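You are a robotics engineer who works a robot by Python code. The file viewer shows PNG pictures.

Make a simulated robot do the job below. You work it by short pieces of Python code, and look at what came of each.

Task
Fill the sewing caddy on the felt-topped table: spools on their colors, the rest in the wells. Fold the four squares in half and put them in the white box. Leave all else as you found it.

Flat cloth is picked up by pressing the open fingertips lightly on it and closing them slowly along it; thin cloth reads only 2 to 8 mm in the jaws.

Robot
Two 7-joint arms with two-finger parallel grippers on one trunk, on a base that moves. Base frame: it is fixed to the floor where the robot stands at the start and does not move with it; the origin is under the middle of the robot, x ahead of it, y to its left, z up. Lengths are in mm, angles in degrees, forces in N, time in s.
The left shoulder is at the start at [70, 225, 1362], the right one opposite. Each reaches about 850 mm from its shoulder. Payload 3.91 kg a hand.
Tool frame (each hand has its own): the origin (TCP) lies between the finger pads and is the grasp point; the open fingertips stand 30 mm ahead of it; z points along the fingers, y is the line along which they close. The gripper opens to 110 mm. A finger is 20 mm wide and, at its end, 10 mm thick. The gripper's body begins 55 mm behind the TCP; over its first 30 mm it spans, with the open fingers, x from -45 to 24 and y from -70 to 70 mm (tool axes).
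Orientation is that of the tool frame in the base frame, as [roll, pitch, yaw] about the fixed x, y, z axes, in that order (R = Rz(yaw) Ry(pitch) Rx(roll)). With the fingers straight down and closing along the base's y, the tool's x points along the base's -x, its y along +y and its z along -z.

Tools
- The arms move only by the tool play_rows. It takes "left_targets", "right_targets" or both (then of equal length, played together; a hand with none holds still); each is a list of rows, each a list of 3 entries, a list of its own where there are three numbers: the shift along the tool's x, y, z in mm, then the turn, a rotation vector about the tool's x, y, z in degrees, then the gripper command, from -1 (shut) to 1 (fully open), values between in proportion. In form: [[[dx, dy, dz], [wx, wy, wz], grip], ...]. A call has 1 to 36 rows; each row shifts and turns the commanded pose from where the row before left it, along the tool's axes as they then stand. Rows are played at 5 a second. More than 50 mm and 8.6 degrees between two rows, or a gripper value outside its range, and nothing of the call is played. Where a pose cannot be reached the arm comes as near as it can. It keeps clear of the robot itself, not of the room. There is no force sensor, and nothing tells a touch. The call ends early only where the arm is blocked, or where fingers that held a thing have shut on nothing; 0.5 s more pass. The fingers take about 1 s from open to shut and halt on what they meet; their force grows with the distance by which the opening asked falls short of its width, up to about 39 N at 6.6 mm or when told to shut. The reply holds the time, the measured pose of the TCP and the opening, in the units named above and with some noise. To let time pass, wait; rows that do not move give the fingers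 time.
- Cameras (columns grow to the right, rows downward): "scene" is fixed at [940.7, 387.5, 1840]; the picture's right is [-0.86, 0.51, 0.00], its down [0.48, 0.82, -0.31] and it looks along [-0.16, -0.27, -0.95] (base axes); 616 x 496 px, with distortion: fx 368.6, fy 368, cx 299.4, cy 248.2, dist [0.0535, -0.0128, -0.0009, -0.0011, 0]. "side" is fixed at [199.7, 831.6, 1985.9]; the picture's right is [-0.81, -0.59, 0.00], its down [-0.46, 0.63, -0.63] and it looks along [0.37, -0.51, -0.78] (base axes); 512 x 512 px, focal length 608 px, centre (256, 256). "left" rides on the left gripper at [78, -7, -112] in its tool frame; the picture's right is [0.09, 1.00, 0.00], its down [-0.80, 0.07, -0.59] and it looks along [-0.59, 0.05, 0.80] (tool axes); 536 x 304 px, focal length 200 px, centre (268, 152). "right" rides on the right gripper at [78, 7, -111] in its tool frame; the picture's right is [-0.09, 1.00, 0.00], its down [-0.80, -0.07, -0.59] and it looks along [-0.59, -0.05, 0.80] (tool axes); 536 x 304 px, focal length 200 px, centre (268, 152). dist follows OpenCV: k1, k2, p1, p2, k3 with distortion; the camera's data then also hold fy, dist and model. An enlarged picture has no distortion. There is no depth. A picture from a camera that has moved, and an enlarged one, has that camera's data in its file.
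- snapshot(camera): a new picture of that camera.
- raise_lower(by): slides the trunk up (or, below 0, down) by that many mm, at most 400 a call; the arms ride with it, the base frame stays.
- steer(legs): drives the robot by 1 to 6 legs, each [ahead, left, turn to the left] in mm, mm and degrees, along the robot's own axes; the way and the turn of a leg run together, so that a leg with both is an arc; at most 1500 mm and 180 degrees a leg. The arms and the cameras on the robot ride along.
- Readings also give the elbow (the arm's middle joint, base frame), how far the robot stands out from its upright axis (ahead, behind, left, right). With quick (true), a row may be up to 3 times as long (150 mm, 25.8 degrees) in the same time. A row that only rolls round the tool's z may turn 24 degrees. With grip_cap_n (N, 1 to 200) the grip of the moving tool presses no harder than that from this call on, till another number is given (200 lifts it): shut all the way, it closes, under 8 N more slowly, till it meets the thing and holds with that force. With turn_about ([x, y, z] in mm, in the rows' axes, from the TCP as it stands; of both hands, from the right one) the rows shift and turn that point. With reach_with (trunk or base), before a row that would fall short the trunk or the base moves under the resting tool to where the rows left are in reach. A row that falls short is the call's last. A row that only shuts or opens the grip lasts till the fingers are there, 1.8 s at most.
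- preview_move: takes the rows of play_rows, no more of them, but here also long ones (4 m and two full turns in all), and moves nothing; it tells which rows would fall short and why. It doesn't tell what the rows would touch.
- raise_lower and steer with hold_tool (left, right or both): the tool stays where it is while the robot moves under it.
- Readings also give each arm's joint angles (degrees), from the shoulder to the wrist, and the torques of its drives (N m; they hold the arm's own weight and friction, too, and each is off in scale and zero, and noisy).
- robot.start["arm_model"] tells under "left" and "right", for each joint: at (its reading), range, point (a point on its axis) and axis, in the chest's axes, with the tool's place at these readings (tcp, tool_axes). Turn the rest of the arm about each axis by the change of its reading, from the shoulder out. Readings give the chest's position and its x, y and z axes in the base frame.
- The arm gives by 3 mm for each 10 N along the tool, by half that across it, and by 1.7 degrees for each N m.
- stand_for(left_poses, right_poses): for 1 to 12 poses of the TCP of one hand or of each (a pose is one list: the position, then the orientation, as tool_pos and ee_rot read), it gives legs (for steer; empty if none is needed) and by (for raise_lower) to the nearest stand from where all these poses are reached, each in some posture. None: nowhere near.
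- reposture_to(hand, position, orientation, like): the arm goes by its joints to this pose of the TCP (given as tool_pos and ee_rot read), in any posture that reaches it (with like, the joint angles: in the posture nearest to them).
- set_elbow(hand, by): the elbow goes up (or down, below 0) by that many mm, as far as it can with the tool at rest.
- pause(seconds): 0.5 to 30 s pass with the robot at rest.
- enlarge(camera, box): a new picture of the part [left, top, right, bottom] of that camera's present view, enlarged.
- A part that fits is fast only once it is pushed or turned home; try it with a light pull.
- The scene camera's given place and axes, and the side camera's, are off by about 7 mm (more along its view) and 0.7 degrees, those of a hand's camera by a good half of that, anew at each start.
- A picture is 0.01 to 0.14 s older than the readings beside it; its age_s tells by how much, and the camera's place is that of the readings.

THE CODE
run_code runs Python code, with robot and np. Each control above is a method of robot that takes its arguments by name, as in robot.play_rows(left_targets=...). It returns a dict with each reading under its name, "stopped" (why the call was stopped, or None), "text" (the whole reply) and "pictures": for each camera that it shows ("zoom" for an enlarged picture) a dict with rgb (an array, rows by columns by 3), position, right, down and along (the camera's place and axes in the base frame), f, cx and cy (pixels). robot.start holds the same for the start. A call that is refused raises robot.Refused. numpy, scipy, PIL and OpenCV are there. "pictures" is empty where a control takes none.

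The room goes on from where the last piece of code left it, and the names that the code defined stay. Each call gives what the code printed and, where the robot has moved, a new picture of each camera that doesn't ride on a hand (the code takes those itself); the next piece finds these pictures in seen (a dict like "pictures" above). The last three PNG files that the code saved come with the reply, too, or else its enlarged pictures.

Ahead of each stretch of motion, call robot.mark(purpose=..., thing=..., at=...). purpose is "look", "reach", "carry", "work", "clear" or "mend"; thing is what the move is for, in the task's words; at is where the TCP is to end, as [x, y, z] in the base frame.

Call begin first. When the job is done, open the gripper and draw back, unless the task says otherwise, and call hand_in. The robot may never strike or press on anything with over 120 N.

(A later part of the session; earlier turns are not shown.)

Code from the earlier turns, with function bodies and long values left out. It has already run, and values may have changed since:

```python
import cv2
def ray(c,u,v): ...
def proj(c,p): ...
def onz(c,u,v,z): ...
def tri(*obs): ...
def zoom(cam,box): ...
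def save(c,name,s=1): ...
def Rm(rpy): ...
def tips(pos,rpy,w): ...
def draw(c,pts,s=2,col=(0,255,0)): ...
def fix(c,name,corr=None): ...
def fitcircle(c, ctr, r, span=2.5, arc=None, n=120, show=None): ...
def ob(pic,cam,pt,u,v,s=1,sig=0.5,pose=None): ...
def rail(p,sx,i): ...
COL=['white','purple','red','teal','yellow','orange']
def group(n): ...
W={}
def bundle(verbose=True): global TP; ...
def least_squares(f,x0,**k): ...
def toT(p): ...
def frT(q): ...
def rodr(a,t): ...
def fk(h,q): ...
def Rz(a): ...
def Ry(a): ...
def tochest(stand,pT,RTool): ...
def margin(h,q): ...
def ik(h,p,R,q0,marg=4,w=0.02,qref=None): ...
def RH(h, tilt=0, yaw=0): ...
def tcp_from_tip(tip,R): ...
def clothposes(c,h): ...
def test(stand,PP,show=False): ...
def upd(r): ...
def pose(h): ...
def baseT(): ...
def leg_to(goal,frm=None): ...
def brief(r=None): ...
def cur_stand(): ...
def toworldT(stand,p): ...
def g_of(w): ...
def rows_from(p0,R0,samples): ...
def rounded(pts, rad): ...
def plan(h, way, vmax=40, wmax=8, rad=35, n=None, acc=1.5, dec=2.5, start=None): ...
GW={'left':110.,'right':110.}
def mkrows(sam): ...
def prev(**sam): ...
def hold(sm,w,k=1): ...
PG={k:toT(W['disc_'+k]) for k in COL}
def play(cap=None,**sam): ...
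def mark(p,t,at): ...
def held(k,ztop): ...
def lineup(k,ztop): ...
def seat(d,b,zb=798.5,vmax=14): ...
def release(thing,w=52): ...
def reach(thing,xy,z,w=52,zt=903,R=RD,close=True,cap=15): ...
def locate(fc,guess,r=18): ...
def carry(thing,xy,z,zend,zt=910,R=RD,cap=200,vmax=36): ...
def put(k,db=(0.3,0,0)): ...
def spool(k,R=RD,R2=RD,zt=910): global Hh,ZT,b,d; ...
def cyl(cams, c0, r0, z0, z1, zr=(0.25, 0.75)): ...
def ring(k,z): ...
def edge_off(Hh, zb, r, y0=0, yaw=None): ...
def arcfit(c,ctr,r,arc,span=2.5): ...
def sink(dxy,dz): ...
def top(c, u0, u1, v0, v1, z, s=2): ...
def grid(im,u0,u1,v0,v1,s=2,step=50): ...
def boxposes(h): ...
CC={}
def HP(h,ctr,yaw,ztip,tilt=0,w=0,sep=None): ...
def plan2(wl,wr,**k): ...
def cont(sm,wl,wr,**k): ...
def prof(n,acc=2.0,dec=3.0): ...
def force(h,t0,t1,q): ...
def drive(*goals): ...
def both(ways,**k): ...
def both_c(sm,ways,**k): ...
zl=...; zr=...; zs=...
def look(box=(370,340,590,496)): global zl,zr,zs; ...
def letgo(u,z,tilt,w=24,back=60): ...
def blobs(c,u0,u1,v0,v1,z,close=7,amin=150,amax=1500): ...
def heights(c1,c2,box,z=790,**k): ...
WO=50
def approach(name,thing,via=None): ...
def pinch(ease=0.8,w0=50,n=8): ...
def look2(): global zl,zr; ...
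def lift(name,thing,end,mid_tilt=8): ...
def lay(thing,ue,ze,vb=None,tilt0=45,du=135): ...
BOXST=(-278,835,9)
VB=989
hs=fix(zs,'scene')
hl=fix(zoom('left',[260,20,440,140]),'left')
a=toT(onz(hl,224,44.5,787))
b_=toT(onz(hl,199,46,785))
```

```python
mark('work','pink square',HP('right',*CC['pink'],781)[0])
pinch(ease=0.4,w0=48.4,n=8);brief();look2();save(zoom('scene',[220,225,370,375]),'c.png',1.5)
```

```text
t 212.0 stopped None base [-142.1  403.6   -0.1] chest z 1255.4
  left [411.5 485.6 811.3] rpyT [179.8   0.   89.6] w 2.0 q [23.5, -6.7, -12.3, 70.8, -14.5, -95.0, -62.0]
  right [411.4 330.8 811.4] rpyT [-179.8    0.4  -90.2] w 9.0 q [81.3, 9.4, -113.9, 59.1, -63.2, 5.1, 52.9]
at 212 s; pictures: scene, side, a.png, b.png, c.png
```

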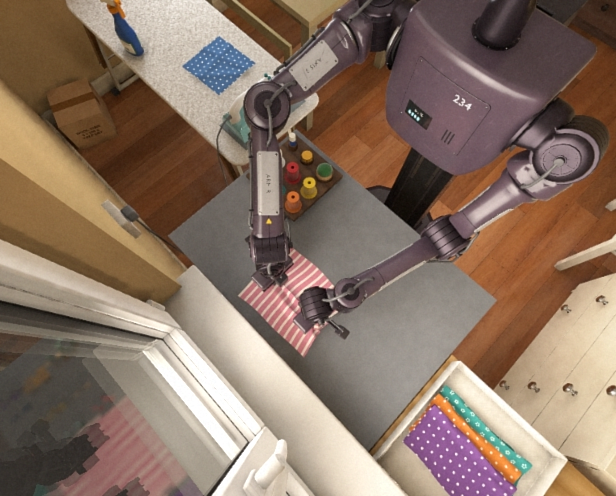

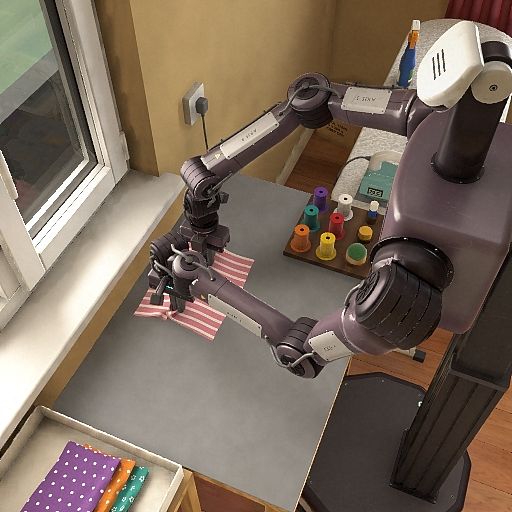

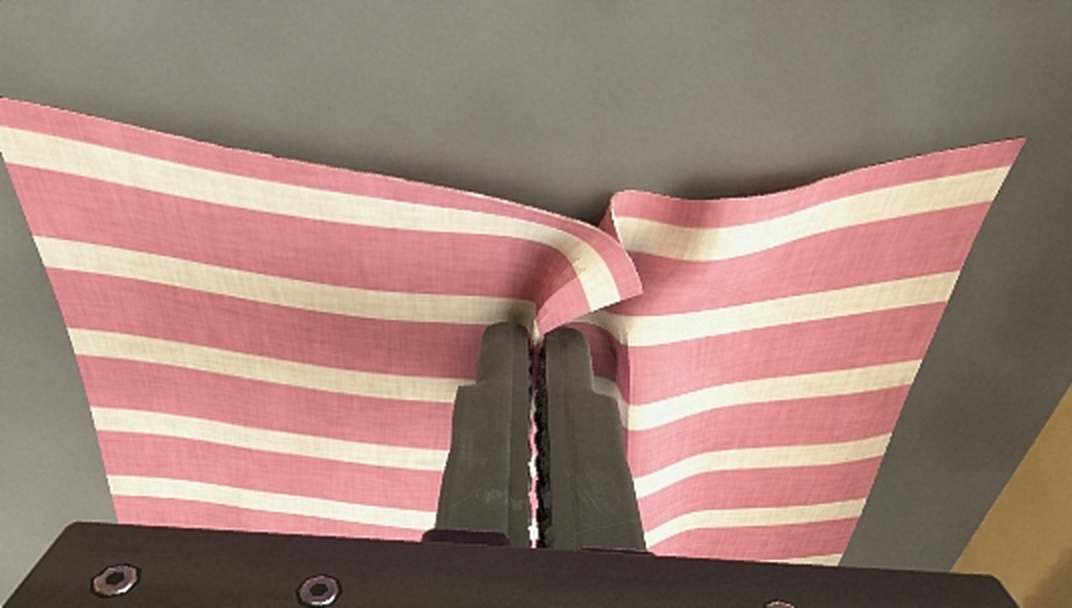

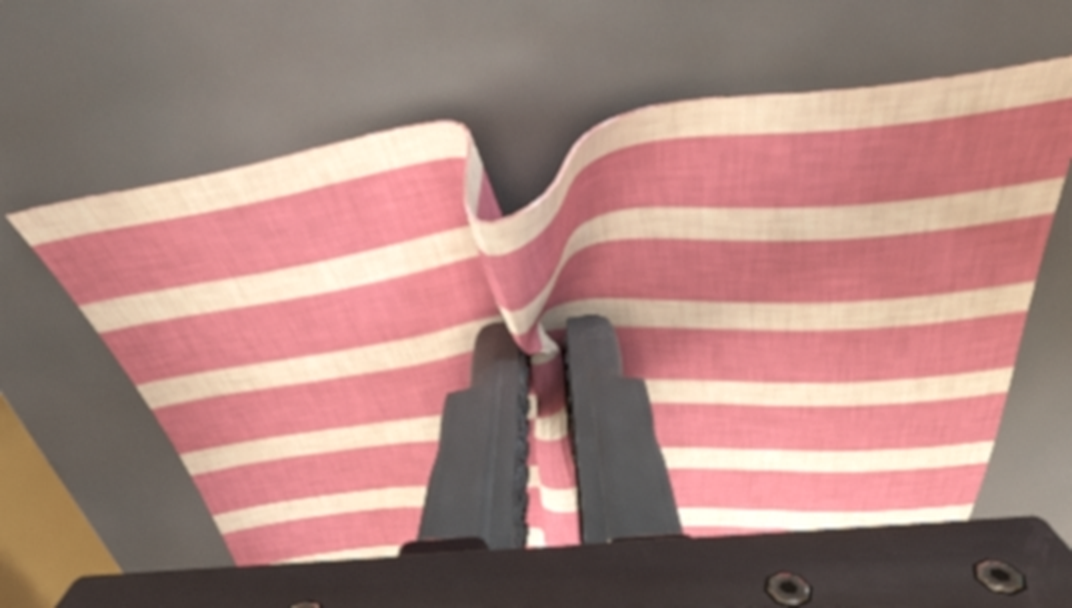

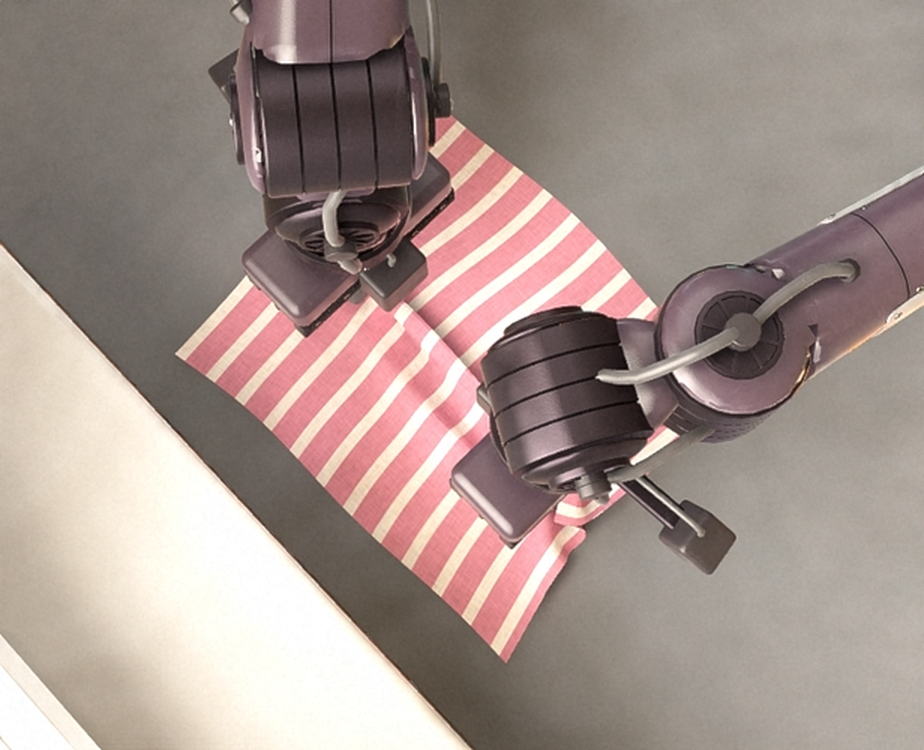

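```python
if lift('pink','pink square',((400,412),0,972,35),12):
    look((200,220,420,410))
```

```text
11 every row is in reach
t 215.3 stopped None base [-142.1  403.6   -0.1] chest z 1254.0
  left [383.2 491.2 994.5] rpyT [145.3   0.1  90. ] w 2.0 q [14.0, 8.8, -24.7, 116.5, -15.7, -94.0, -48.1]
  right [382.6 335.9 993.6] rpyT [-145.4   -0.2  -90.2] w 2.3 q [100.2, 26.7, -107.2, 109.7, -70.3, -30.1, 81.1]
at 215 s; pictures: scene, side, a.png, b.png, c.png
```

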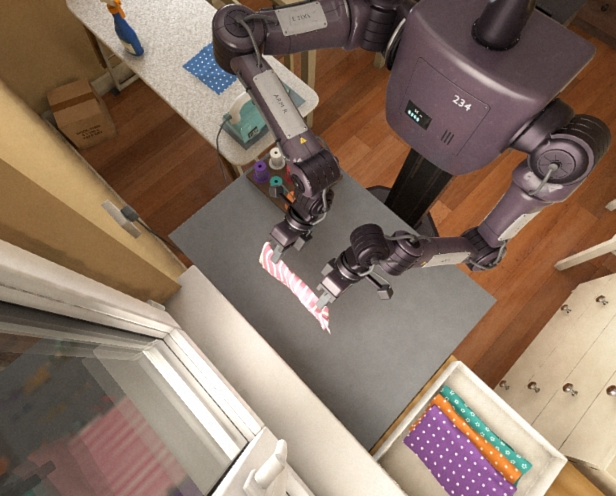

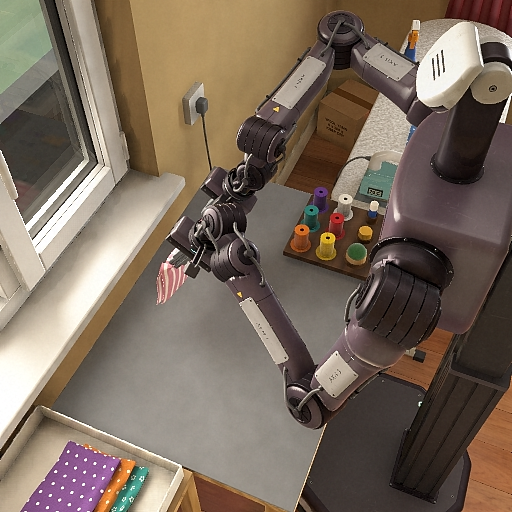

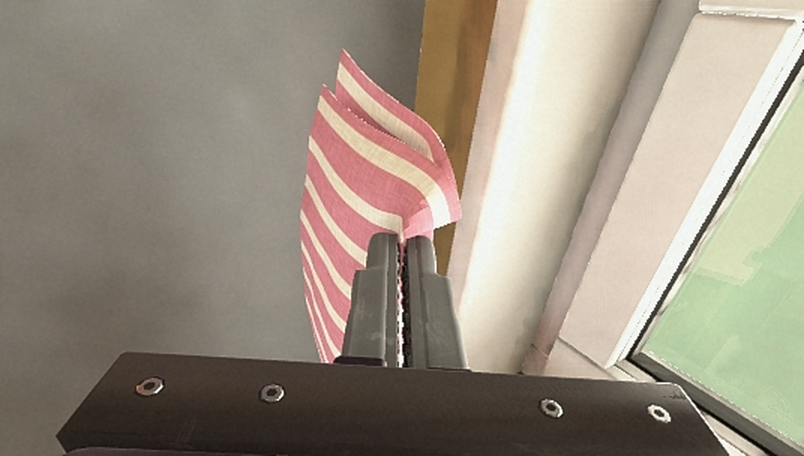

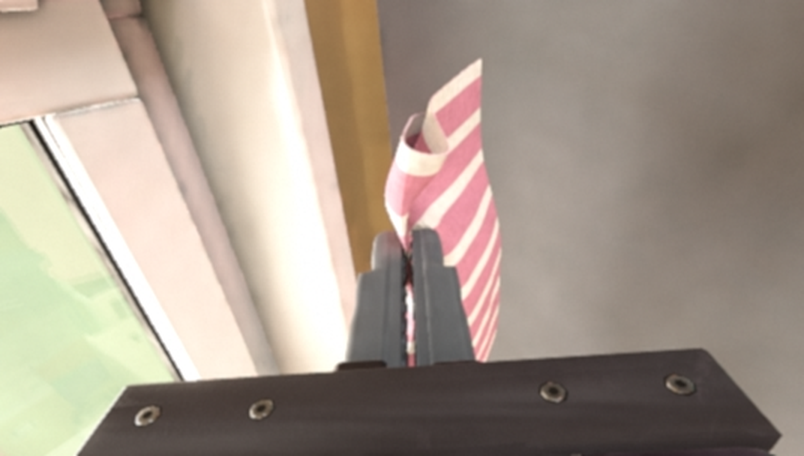

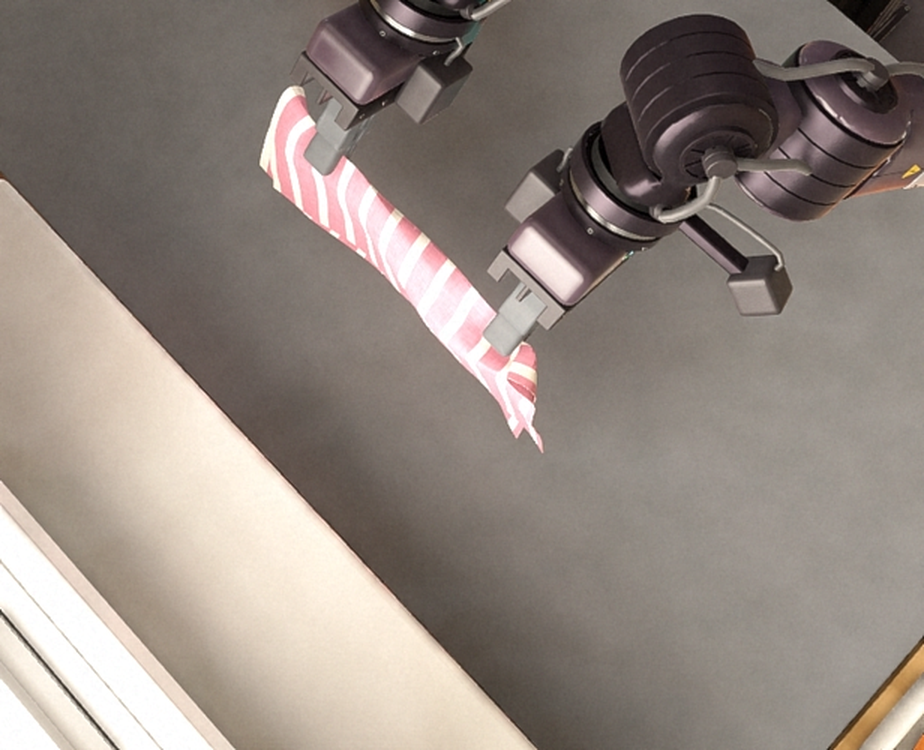

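```python
hr,hl,hs=fix(zr,'right'),fix(zl,'left'),fix(zs,'scene')
for c,a,b_ in((hl,(343,49),(542,452)),(hl,(323,84),(517,438)),(hr,(481,59),(277,192)),(hr,(481,59),(261,163)),(hl,(461,218),(535,372))):
    t=tri((c,a[0]/1.5,a[1]/1.5),(hs,b_[0]/1.5,b_[1]/1.5));print(toT(t[0])-[400,413.5,969.5],t[1])
```

```text
[ 21.29 139.05 -81.45] [0.5, 0.5]
[  23.31  120.84 -106.73] [0.3, 0.3]
[  23.75 -122.35 -121.38] [7.8, 7.8]
[  16.56 -131.46  -96.31] [0.1, 0.1]
[  5.09 105.73  27.24] [0.6, 0.6]
at 215 s; pictures: none, as the robot has not moved
```

```python
VB=983
def lay2(thing,us,ue,ze,vb,tilt0=46,tilt1=40):
    sm=both([((us-70,vb),0,968,tilt0-3),((us+4,vb),0,945,tilt0),((us+3,vb),0,910,tilt0)],vmax=34,acc=2.5,dec=4,rad=35)
    sm=both_c(sm,[((us-7,vb),0,892,tilt0),((ue+68,vb),0,877,tilt0-2),((ue,vb),0,ze,tilt1)],vmax=19,acc=1,dec=3,rad=20)
    t=prev(**sm);print(len(sm['left']),t)
    if t!='every row is in reach': return False
    mark('carry',thing,HP('right',(ue,vb),0,ze,tilt1)[0]);r=play(**sm);brief();return not r['stopped']
mark('carry','pink square',HP('right',(390,VB),0,815,40)[0])
if drive((-270,570,3),(-278,835,9)):
    brief();lay2('pink square',504,390,815,VB);look()
```

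```text
t 219.0 stopped None base [-274.5  840.3    8.9] chest z 1254.0
  left [ 228.8 1005.6  993.7] rpyT [145.3   0.1  98.9] w 2.0 q [14.0, 8.9, -24.7, 116.5, -15.7, -93.9, -48.1]
  right [252.6 851.8 993.7] rpyT [-145.1   -0.5  -81.2] w 2.3 q [100.2, 26.6, -107.3, 109.7, -70.4, -30.4, 81.1]
22 every row is in reach
t 224.2 stopped None base [-274.5  840.4    8.9] chest z 1253.6
  left [ 370.8 1060.4  838.1] rpyT [139.7  -0.2  90.1] w 2.0 q [25.1, 9.5, -24.1, 72.8, -11.6, -52.1, -61.6]
  right [371.1 904.8 837.2] rpyT [-139.8    0.2  -90. ] w 2.3 q [80.0, 5.6, -116.3, 63.0, -44.8, -34.5, 64.6]
at 224 s; pictures: scene, side, a.png, b.png, c.png
```

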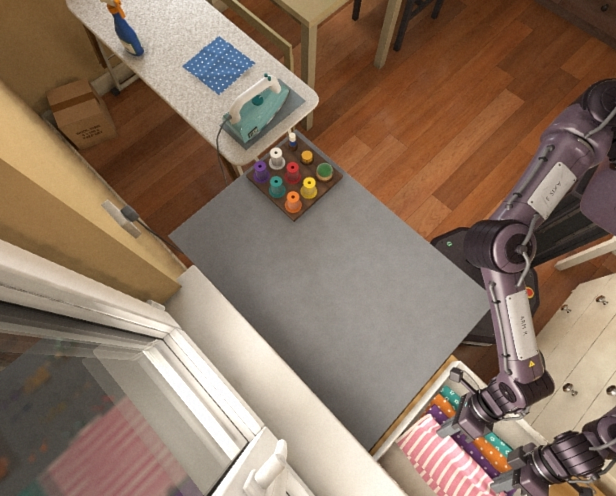

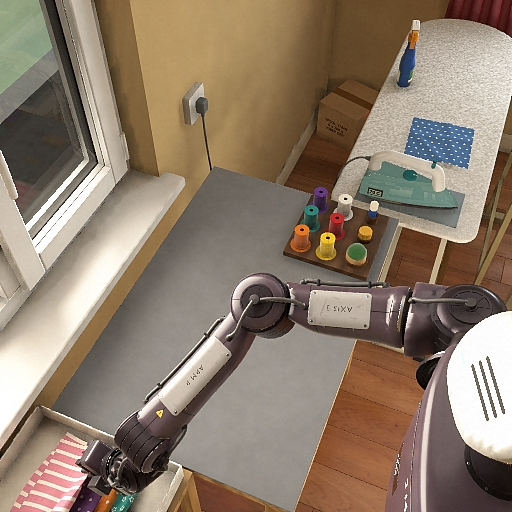

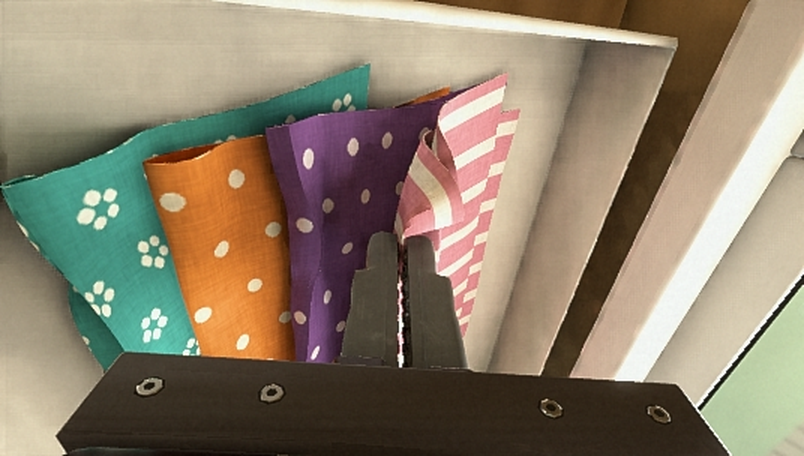

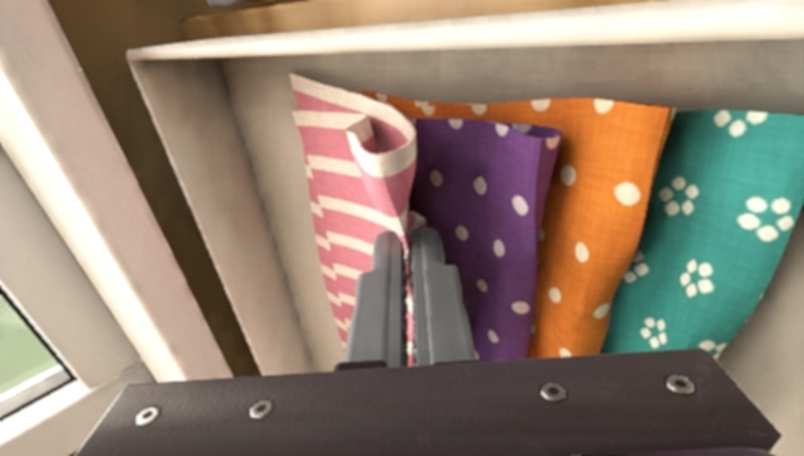

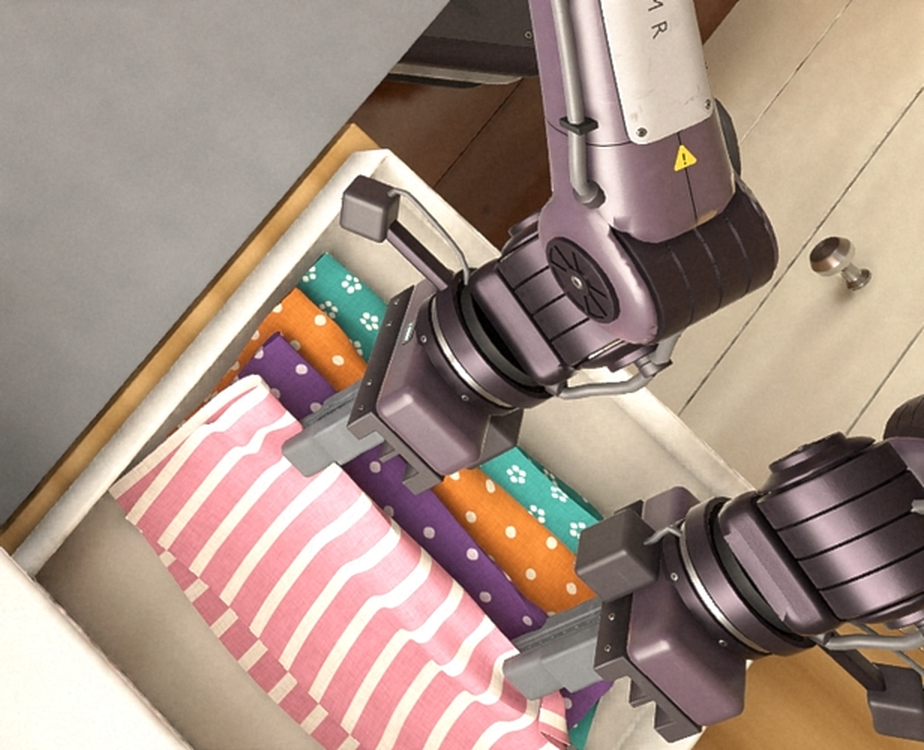

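```python
mark('clear','pink square',HP('right',(327,VB),0,906,35)[0])
letgo(390,815,40);brief();look()
hs=fix(zs,'scene');save(grid(top(hs,200,560,820,1160,790,3),200,560,820,1160,3),'c.png')
save(zoom('left',[230,20,450,250]),'a.png',2);save(zoom('right',[200,20,420,250]),'b.png',2)
```

```text
t 227.1 stopped None base [-274.5  840.4    8.9] chest z 1253.1
  left [ 309.3 1061.7  930. ] rpyT [145.2   0.1  89.7] w 33.5 q [18.1, 4.4, -9.9, 95.9, -28.3, -76.2, -59.1]
  right [310.3 905.4 931.4] rpyT [-145.2    0.   -90. ] w 34.3 q [88.7, 12.1, -105.4, 83.1, -67.4, -33.8, 78.1]
at 227 s; pictures: scene, side, c.png, a.png, b.png
```

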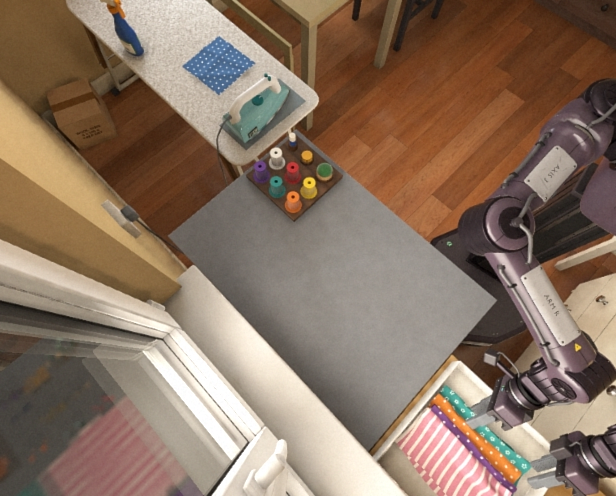

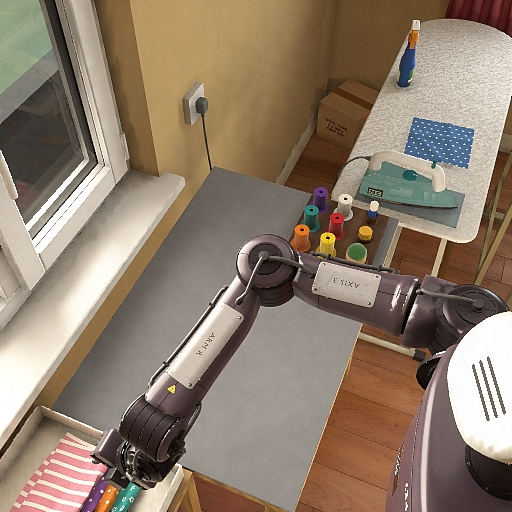

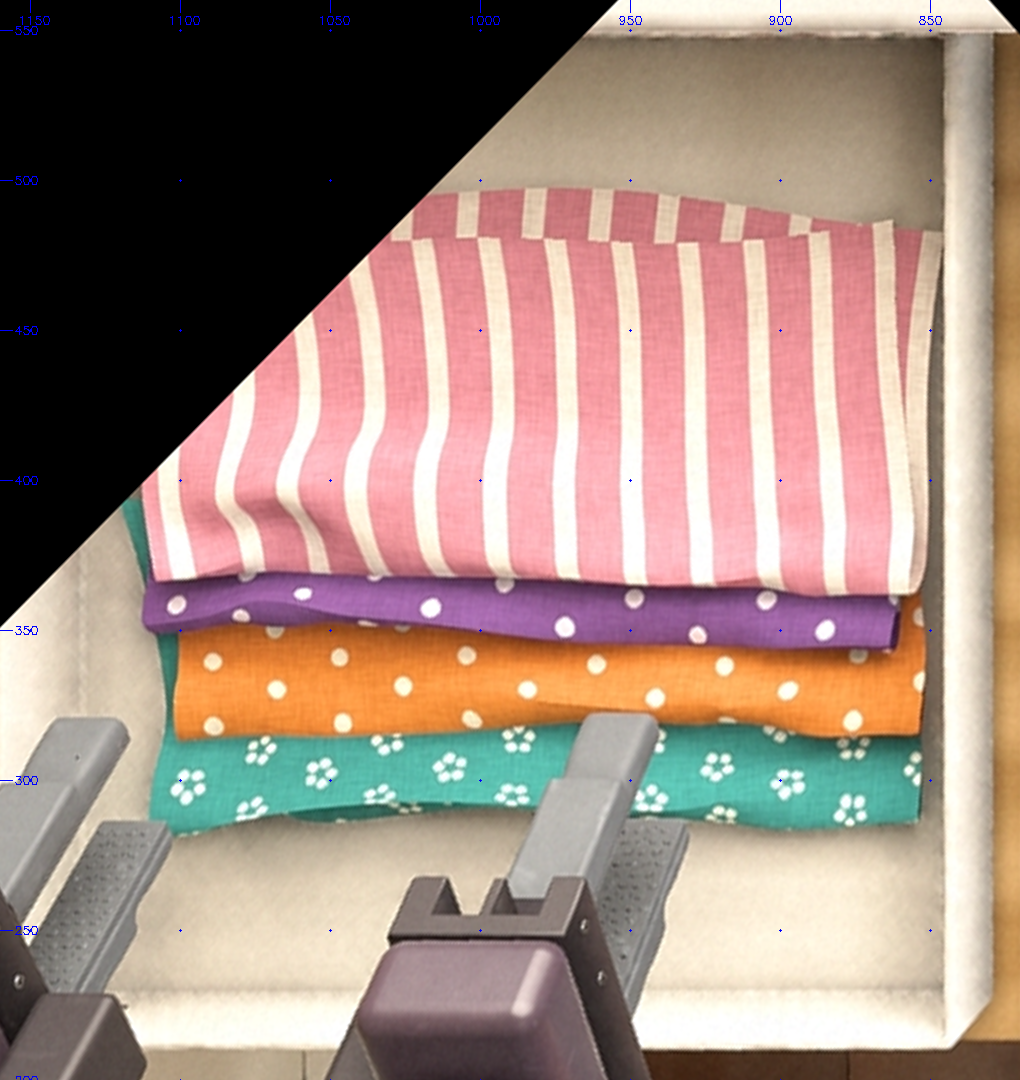

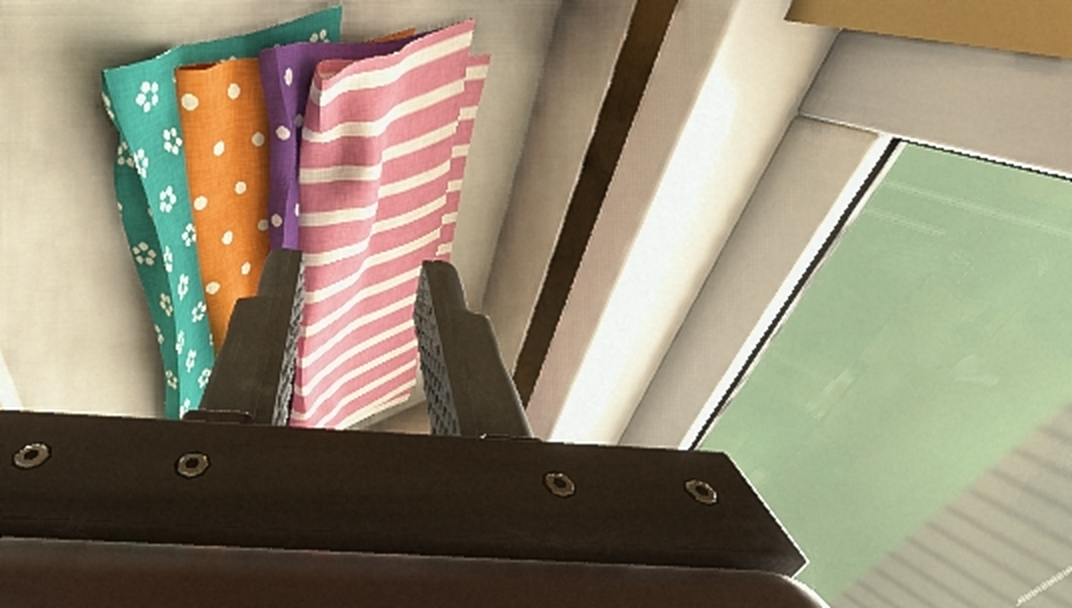

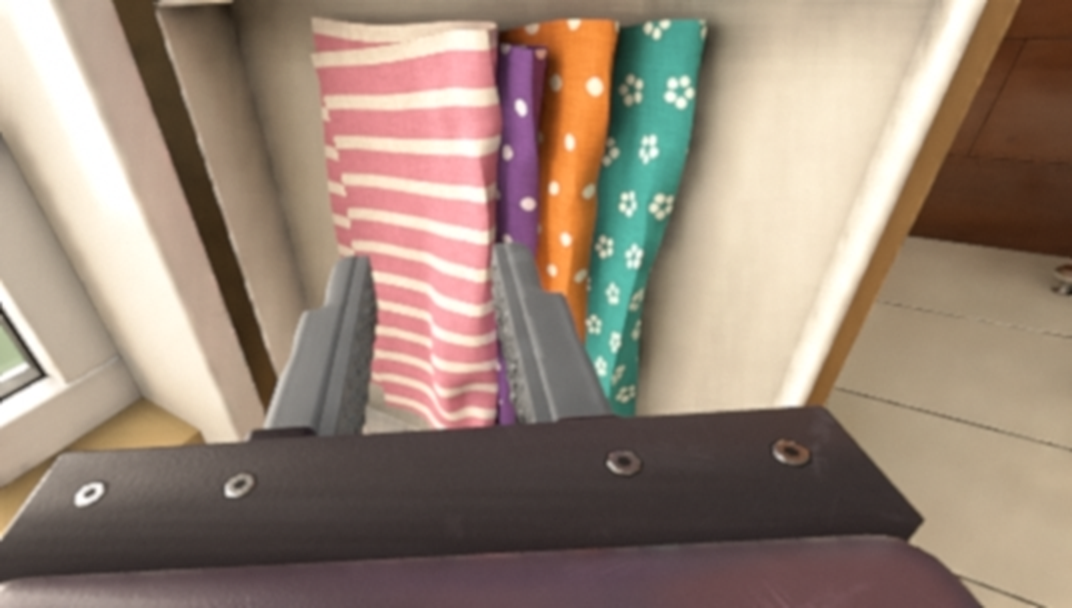

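```python
za=zoom('left',[280,20,400,100]);hl=fix(za,'left');hl0=fix(zoom('left',[230,20,450,250]),'left')
a=toT(onz(hl0,473/2,19/2,788));b_=toT(onz(hl0,490/2,56/2,785));print('pink left corners',a,b_,np.linalg.norm(a-b_))
zs2=zoom('scene',[440,440,530,496]);save(zs2,'b.png',1.5);save(za,'a.png',2)
zc=zoom('scene',[240,120,350,225]);zd=zoom('side',[280,180,390,290]);fc,fd2=fix(zc,'scene'),fix(zd,'side')
for k in COL:
    g=W['disc_'+k]+[0,0,55];c1=fitcircle(fc,g,5,2)[0];c2=fitcircle(fd2,g,5,2)[0];p,e=tri((fc,*proj(fc,c1)),(fd2,*proj(fd2,c2)))
    print(k,toT(p)-PG[k],e)
save(np.hstack([cv2.resize(zc['rgb'],None,fx=1.28,fy=1.28)[:640],cv2.resize(zd['rgb'],None,fx=1.25,fy=1.25)]),'c.png')
```

```text
pink left corners [ 476.18 1120.17  788.  ] [ 497.92 1102.59  785.  ] 28.120793915346976
white [-0.23 -0.24 55.3 ] [0.0, 0.0]
purple [-1.07  0.02 55.37] [0.0, 0.0]
red [-0.75  0.34 55.5 ] [0.0, 0.0]
teal [-0.22 -0.04 55.44] [0.1, 0.1]
yellow [-0.25  0.64 55.5 ] [0.0, 0.0]
orange [-0.54  0.14 55.53] [0.0, 0.0]
at 227 s; pictures: b.png, a.png, c.png
```

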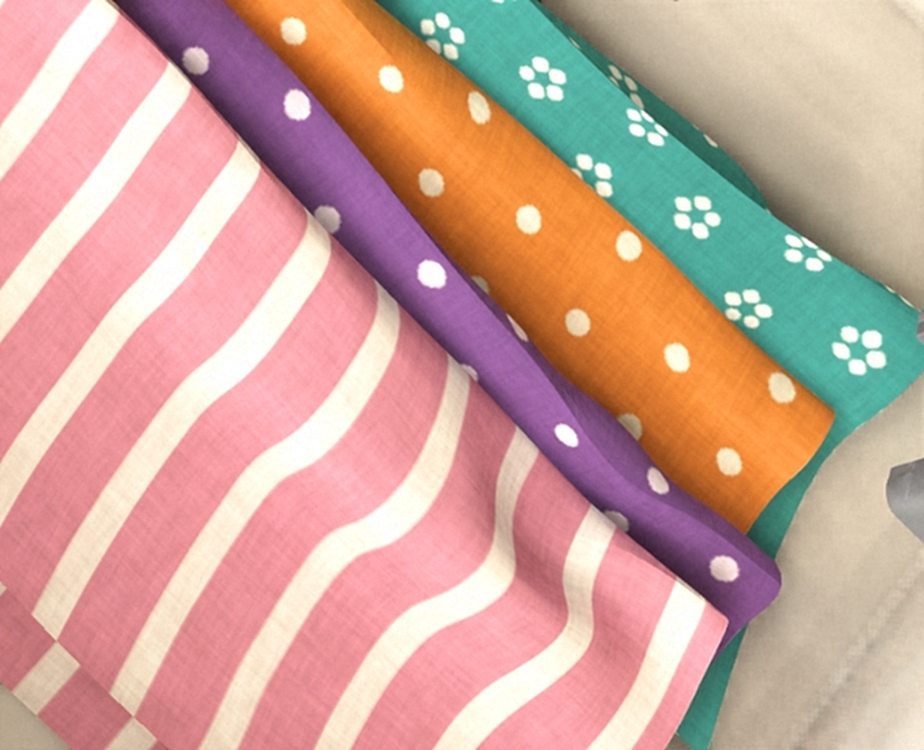

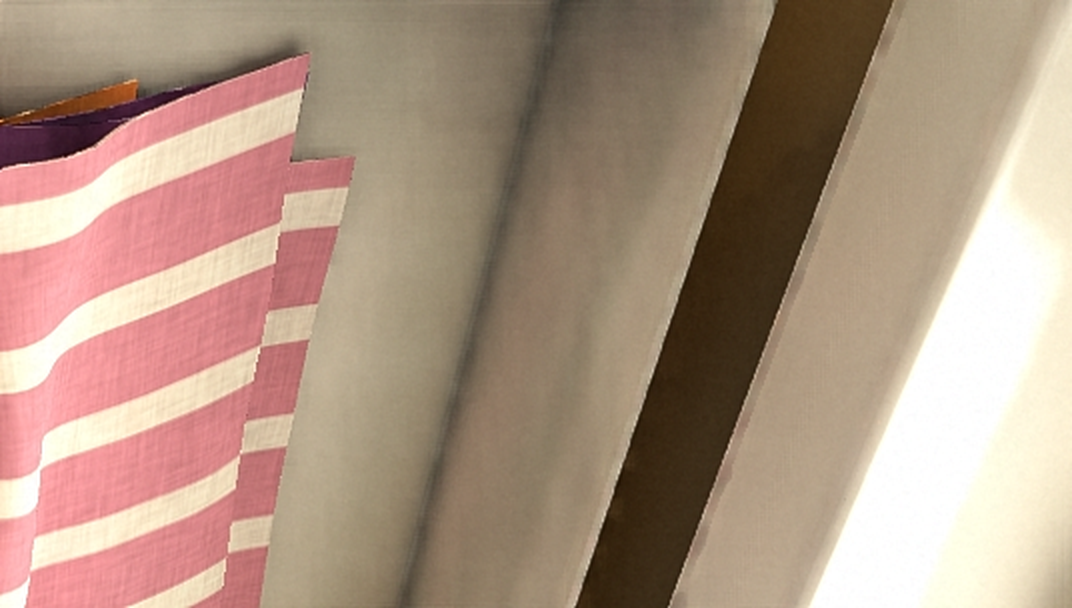

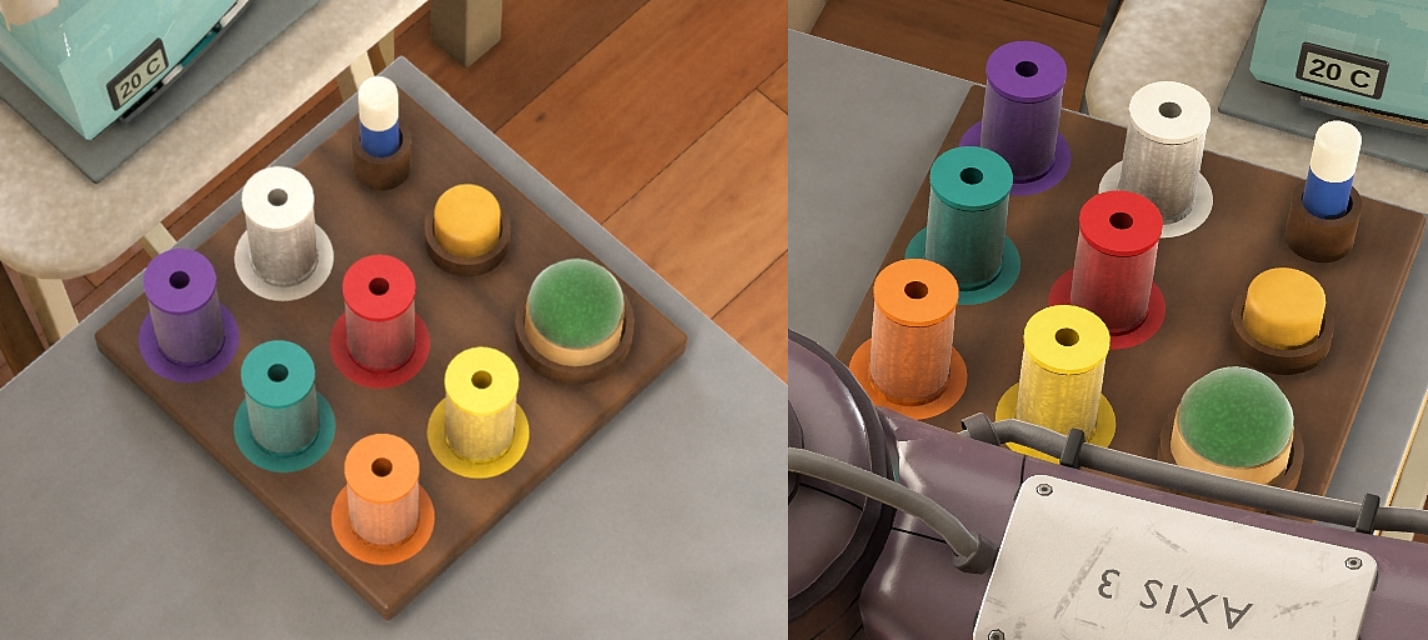

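```python
def hmap(c1,c2,box,zs_=np.arange(782,832,1.),win=(9,41)):
    best=None;sc=[]
    for z in zs_:
        a=top(c1,*box,z,2).astype('f4');b_=top(c2,*box,z,2).astype('f4')
        fa=a[...,1]/(a[...,0]+1);fb=b_[...,1]/(b_[...,0]+1)
        bl=lambda x:cv2.blur(x,(win[1],win[0]))
        ma,mb=bl(fa),bl(fb);sc.append((bl(fa*fb)-ma*mb)/np.sqrt(np.maximum((bl(fa*fa)-ma*ma)*(bl(fb*fb)-mb*mb),1e-9)))
    sc=np.array(sc);return zs_[sc.argmax(0)],sc.max(0)
def show_h(Z,Q,box,us,vs):
    print('u\\v',list(vs))
    for u in us: print(u,[ (int(Z[int((box[1]-u)*2),int((box[3]-v)*2)]) if Q[int((box[1]-u)*2),int((box[3]-v)*2)]>.8 else None) for v in vs])
cs=fix(zoom('scene',[395,400,530,496]),'scene');cl=fix(zoom('left',[270,20,420,240]),'left');cr=fix(zoom('right',[200,20,350,240]),'right')
box=(350,510,840,1130)
Z,Q=hmap(cs,cl,box,np.arange(784,822,1.));show_h(Z,Q,box,range(480,360,-8),range(1100,960,-15))
Z,Q=hmap(cs,cr,box,np.arange(784,822,1.));show_h(Z,Q,box,range(480,360,-10),range(1040,850,-20))
```

```text
u\v [1100, 1085, 1070, 1055, 1040, 1025, 1010, 995, 980, 965]
480 [None, None, None, None, None, None, None, None, None, None]
472 [None, None, None, None, None, 787, 787, 787, 788, None]
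464 [None, None, None, None, None, 788, 788, 788, 788, 787]
456 [None, None, None, None, 788, 788, 789, 788, 788, 788]
448 [None, None, None, 808, 788, 807, 789, 788, 789, 804]
440 [None, None, 798, 789, 789, 789, 789, 789, 789, 789]
432 [None, None, None, 789, 789, 789, 789, 789, 789, 790]
424 [None, None, 794, 812, 811, 810, 808, 808, 807, 806]
416 [None, None, 817, 815, 814, 813, 810, 809, 808, 807]
408 [None, None, 821, 819, 806, 816, 813, 811, 810, 808]
400 [804, 807, 808, 809, 807, 806, 805, 802, 784, 798]
392 [819, 786, 804, 803, 806, 805, 805, 803, 784, 800]
384 [818, 803, 800, 820, 820, 804, 805, 804, 817, 802]
376 [None, None, None, 818, 818, 820, 820, 804, 819, 804]
368 [None, None, None, None, None, None, None, None, None, None]
u\v [1040, 1020, 1000, 980, 960, 940, 920, 900, 880, 860]
480 [None, None, None, None, None, 786, None, None, None, None]
470 [None, None, None, None, 790, 785, 784, None, 784, None]
460 [788, 792, 792, 792, 800, 801, 798, None, 784, None]
450 [791, 792, 793, 794, 797, 802, 810, 793, 784, None]
440 [792, 793, 793, 794, 796, 799, 820, 792, 784, None]
430 [792, 792, 793, 795, 797, 799, 805, 791, 784, None]
420 [None, 793, 793, 794, 797, 799, 806, 784, 784, 784]
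410 [818, 821, 797, 796, 797, 799, 808, 786, 784, 784]
400 [810, 807, 805, 802, 801, 800, 810, 784, 786, 787]
390 [810, 809, 807, 807, 804, 806, 821, 784, 784, 788]
380 [803, 809, 808, 807, 807, 809, 821, 784, 784, 789]
370 [794, 794, None, 804, None, 796, 796, 798, 795, 800]
at 227 s; pictures: 360_zoom.png, 361_zoom.png, 362_zoom.png
```

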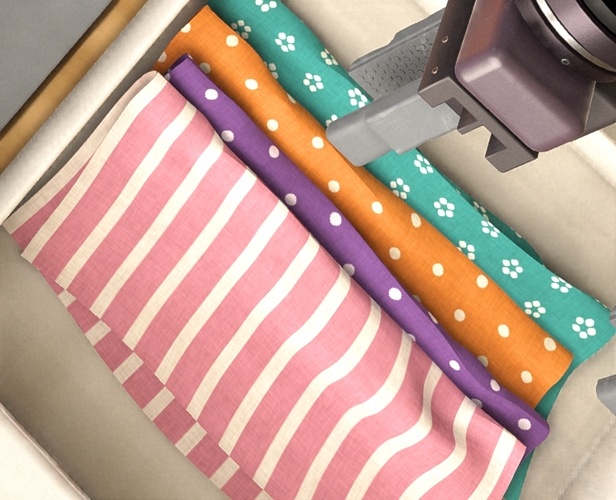

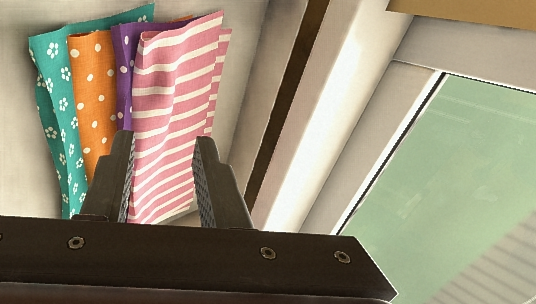

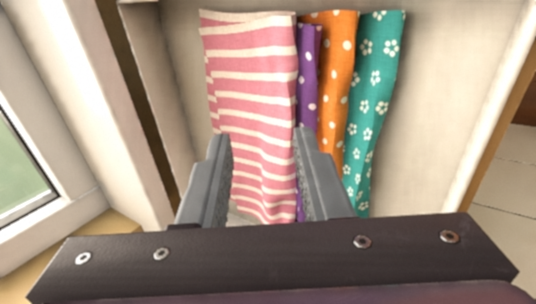

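```python
def LP(u,v,z,tilt=40,w=0): R=RH('left',tilt);return (tcp_from_tip((u,v,z),R),R,w)
def RP(u,v,z,tilt=35,w=110): R=RH('right',tilt);return (tcp_from_tip((u,v,z),R),R,w)
GW['left']=0.
s1=plan('left',[LP(385,1072,850),LP(394,1072,818)],vmax=26,acc=2,dec=2.5,rad=20)
s1+=plan('left',[LP(407,1071,802.5),LP(431,1067,797.5),LP(456,1062,797),LP(458,1062,815)],vmax=9,acc=.5,dec=.5,rad=8,start=s1[-1])
s1+=plan('left',[LP(440,1062,850),LP(335,1062,905,35,34)],vmax=32,acc=1.5,dec=2.5,rad=20,start=s1[-1])
s2=plan('right',[RP(190,850,950)],vmax=26,acc=2,dec=3);s2=hold(s2,110,len(s1)-len(s2))
t=prev(left=s1,right=s2);print(len(s1),t)
if t=='every row is in reach':
    mark('mend','pink square',LP(456,1062,797)[0]);play(left=s1,right=s2);brief()
    zs=zoom('scene',[370,340,590,496]);hs=fix(zs,'scene');save(grid(top(hs,200,560,820,1160,790,3),200,560,820,1160,3),'c.png')
    za=zoom('left',[250,10,410,130]);save(za,'a.png',2)
```

```text
24 every row is in reach
t 232.2 stopped None base [-274.5  840.4    8.9] chest z 1253.8
  left [ 317.9 1062.4  929.5] rpyT [145.   -0.1  90.2] w 32.4 q [19.5, 4.7, -11.1, 93.8, -26.0, -75.4, -59.9]
  right [172.5 849.9 974.9] rpyT [-145.2   -0.1  -89.9] w 108.4 q [109.0, 12.6, -117.8, 120.0, -75.3, -27.1, 115.7]
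at 232 s; pictures: scene, side, c.png, a.png
```

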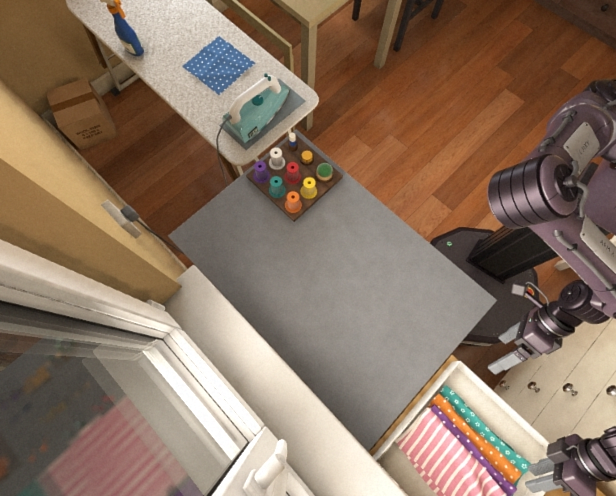

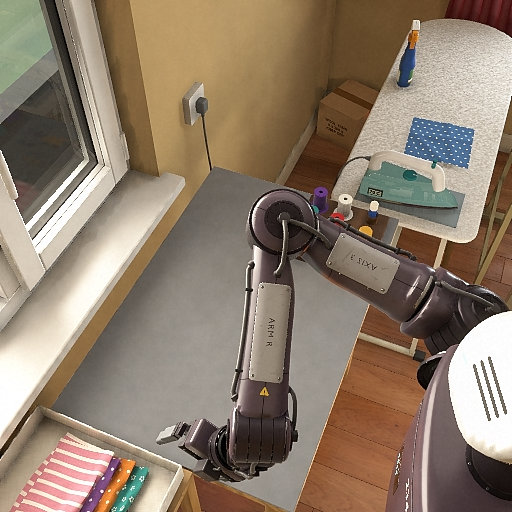

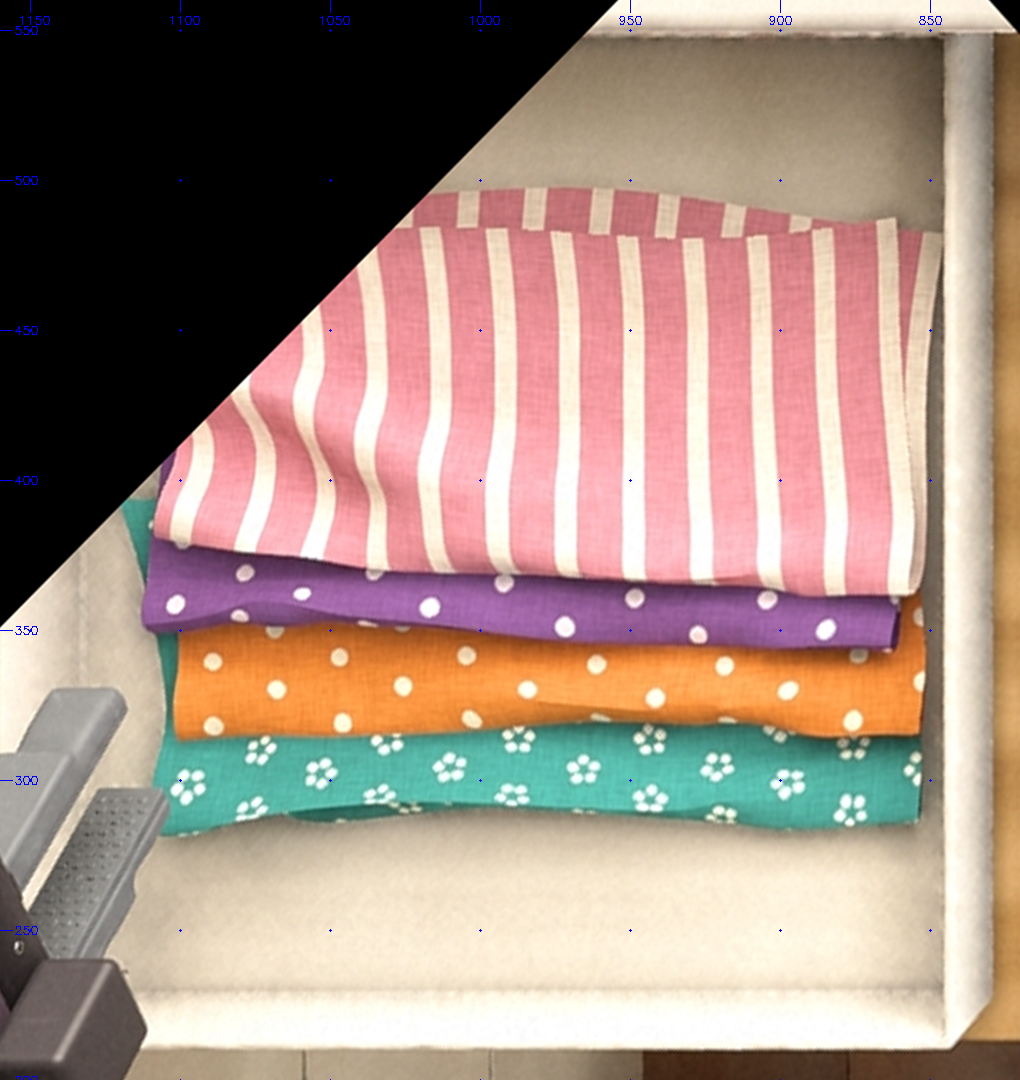

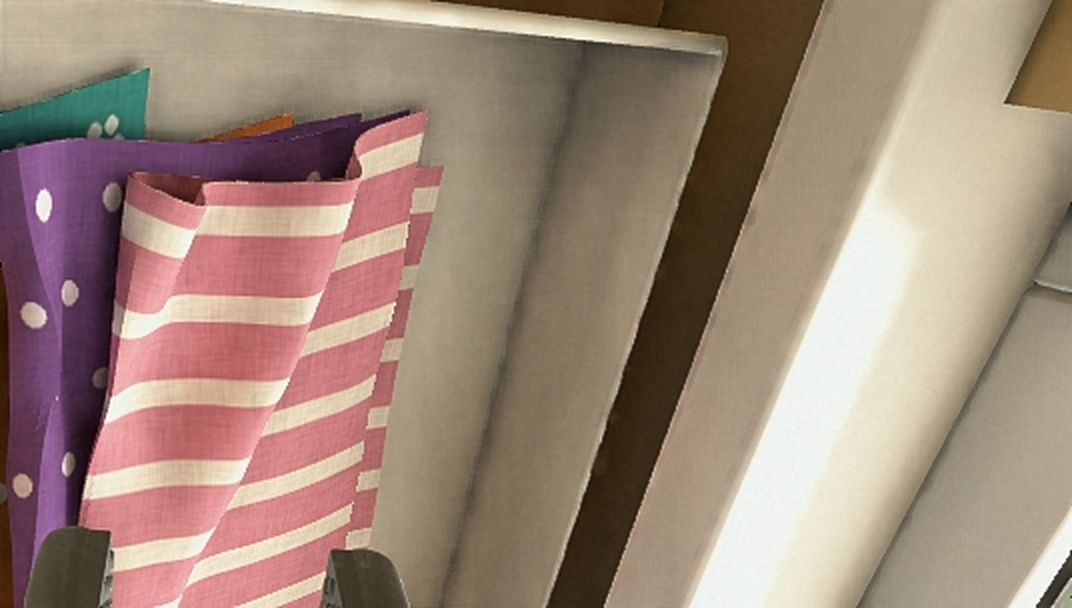

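```python
hl=fix(za,'left');a=toT(onz(hl,428/2,112/2,788));b_=toT(onz(hl,443/2,167/2,785));print('pink left corners',a,b_,np.linalg.norm(a-b_))
cs=fix(zoom('scene',[395,400,530,496]),'scene');zl2=zoom('left',[270,20,420,240]);cl=fix(zl2,'left')
Z,Q=hmap(cs,cl,box,np.arange(786,822,1.));show_h(Z,Q,box,range(456,370,-8),range(1100,980,-15))
for nm,(u,v) in dict(crest=(360,180),foot=(356,140),crest2=(300,365),crest3=(235,495)).items(): print(nm,[toT(onz(hl,u/2,v/2,z)).round(0).tolist() for z in(790,800,810,818)])
save(zoom('side',[0,410,110,512]),'b.png',2);save(zoom('left',[290,30,400,130]),'a.png',2)
```

```text
pink left corners [ 485.29 1116.89  788.  ] [ 498.69 1102.98  785.  ] 19.542434031055762
u\v [1100, 1085, 1070, 1055, 1040, 1025, 1010, 995]
456 [None, None, None, None, 788, 788, 788, 788]
448 [None, None, None, 810, 808, 788, 789, 788]
440 [None, None, None, None, 809, 808, 789, 789]
432 [None, None, None, 814, 812, 809, 808, 789]
424 [None, None, 800, 805, 814, 812, 809, 808]
416 [None, 821, 794, None, 805, 814, 811, 809]
408 [None, None, 818, 818, None, 805, 813, 811]
400 [None, None, 820, 818, 818, None, 805, 803]
392 [None, None, 797, 819, 818, None, 804, 804]
384 [None, 801, 802, 821, 819, 821, 821, 804]
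376 [792, None, None, None, None, 799, 820, 820]
crest [[462.0, 1101.0, 790.0], [453.0, 1103.0, 800.0], [443.0, 1104.0, 810.0], [436.0, 1106.0, 818.0]]
foot [[459.0, 1110.0, 790.0], [449.0, 1112.0, 800.0], [440.0, 1113.0, 810.0], [433.0, 1114.0, 818.0]]
crest2 [[450.0, 1052.0, 790.0], [441.0, 1056.0, 800.0], [432.0, 1060.0, 810.0], [425.0, 1063.0, 818.0]]
crest3 [[431.0, 1015.0, 790.0], [423.0, 1021.0, 800.0], [415.0, 1026.0, 810.0], [409.0, 1031.0, 818.0]]
at 232 s; pictures: b.png, a.png
```

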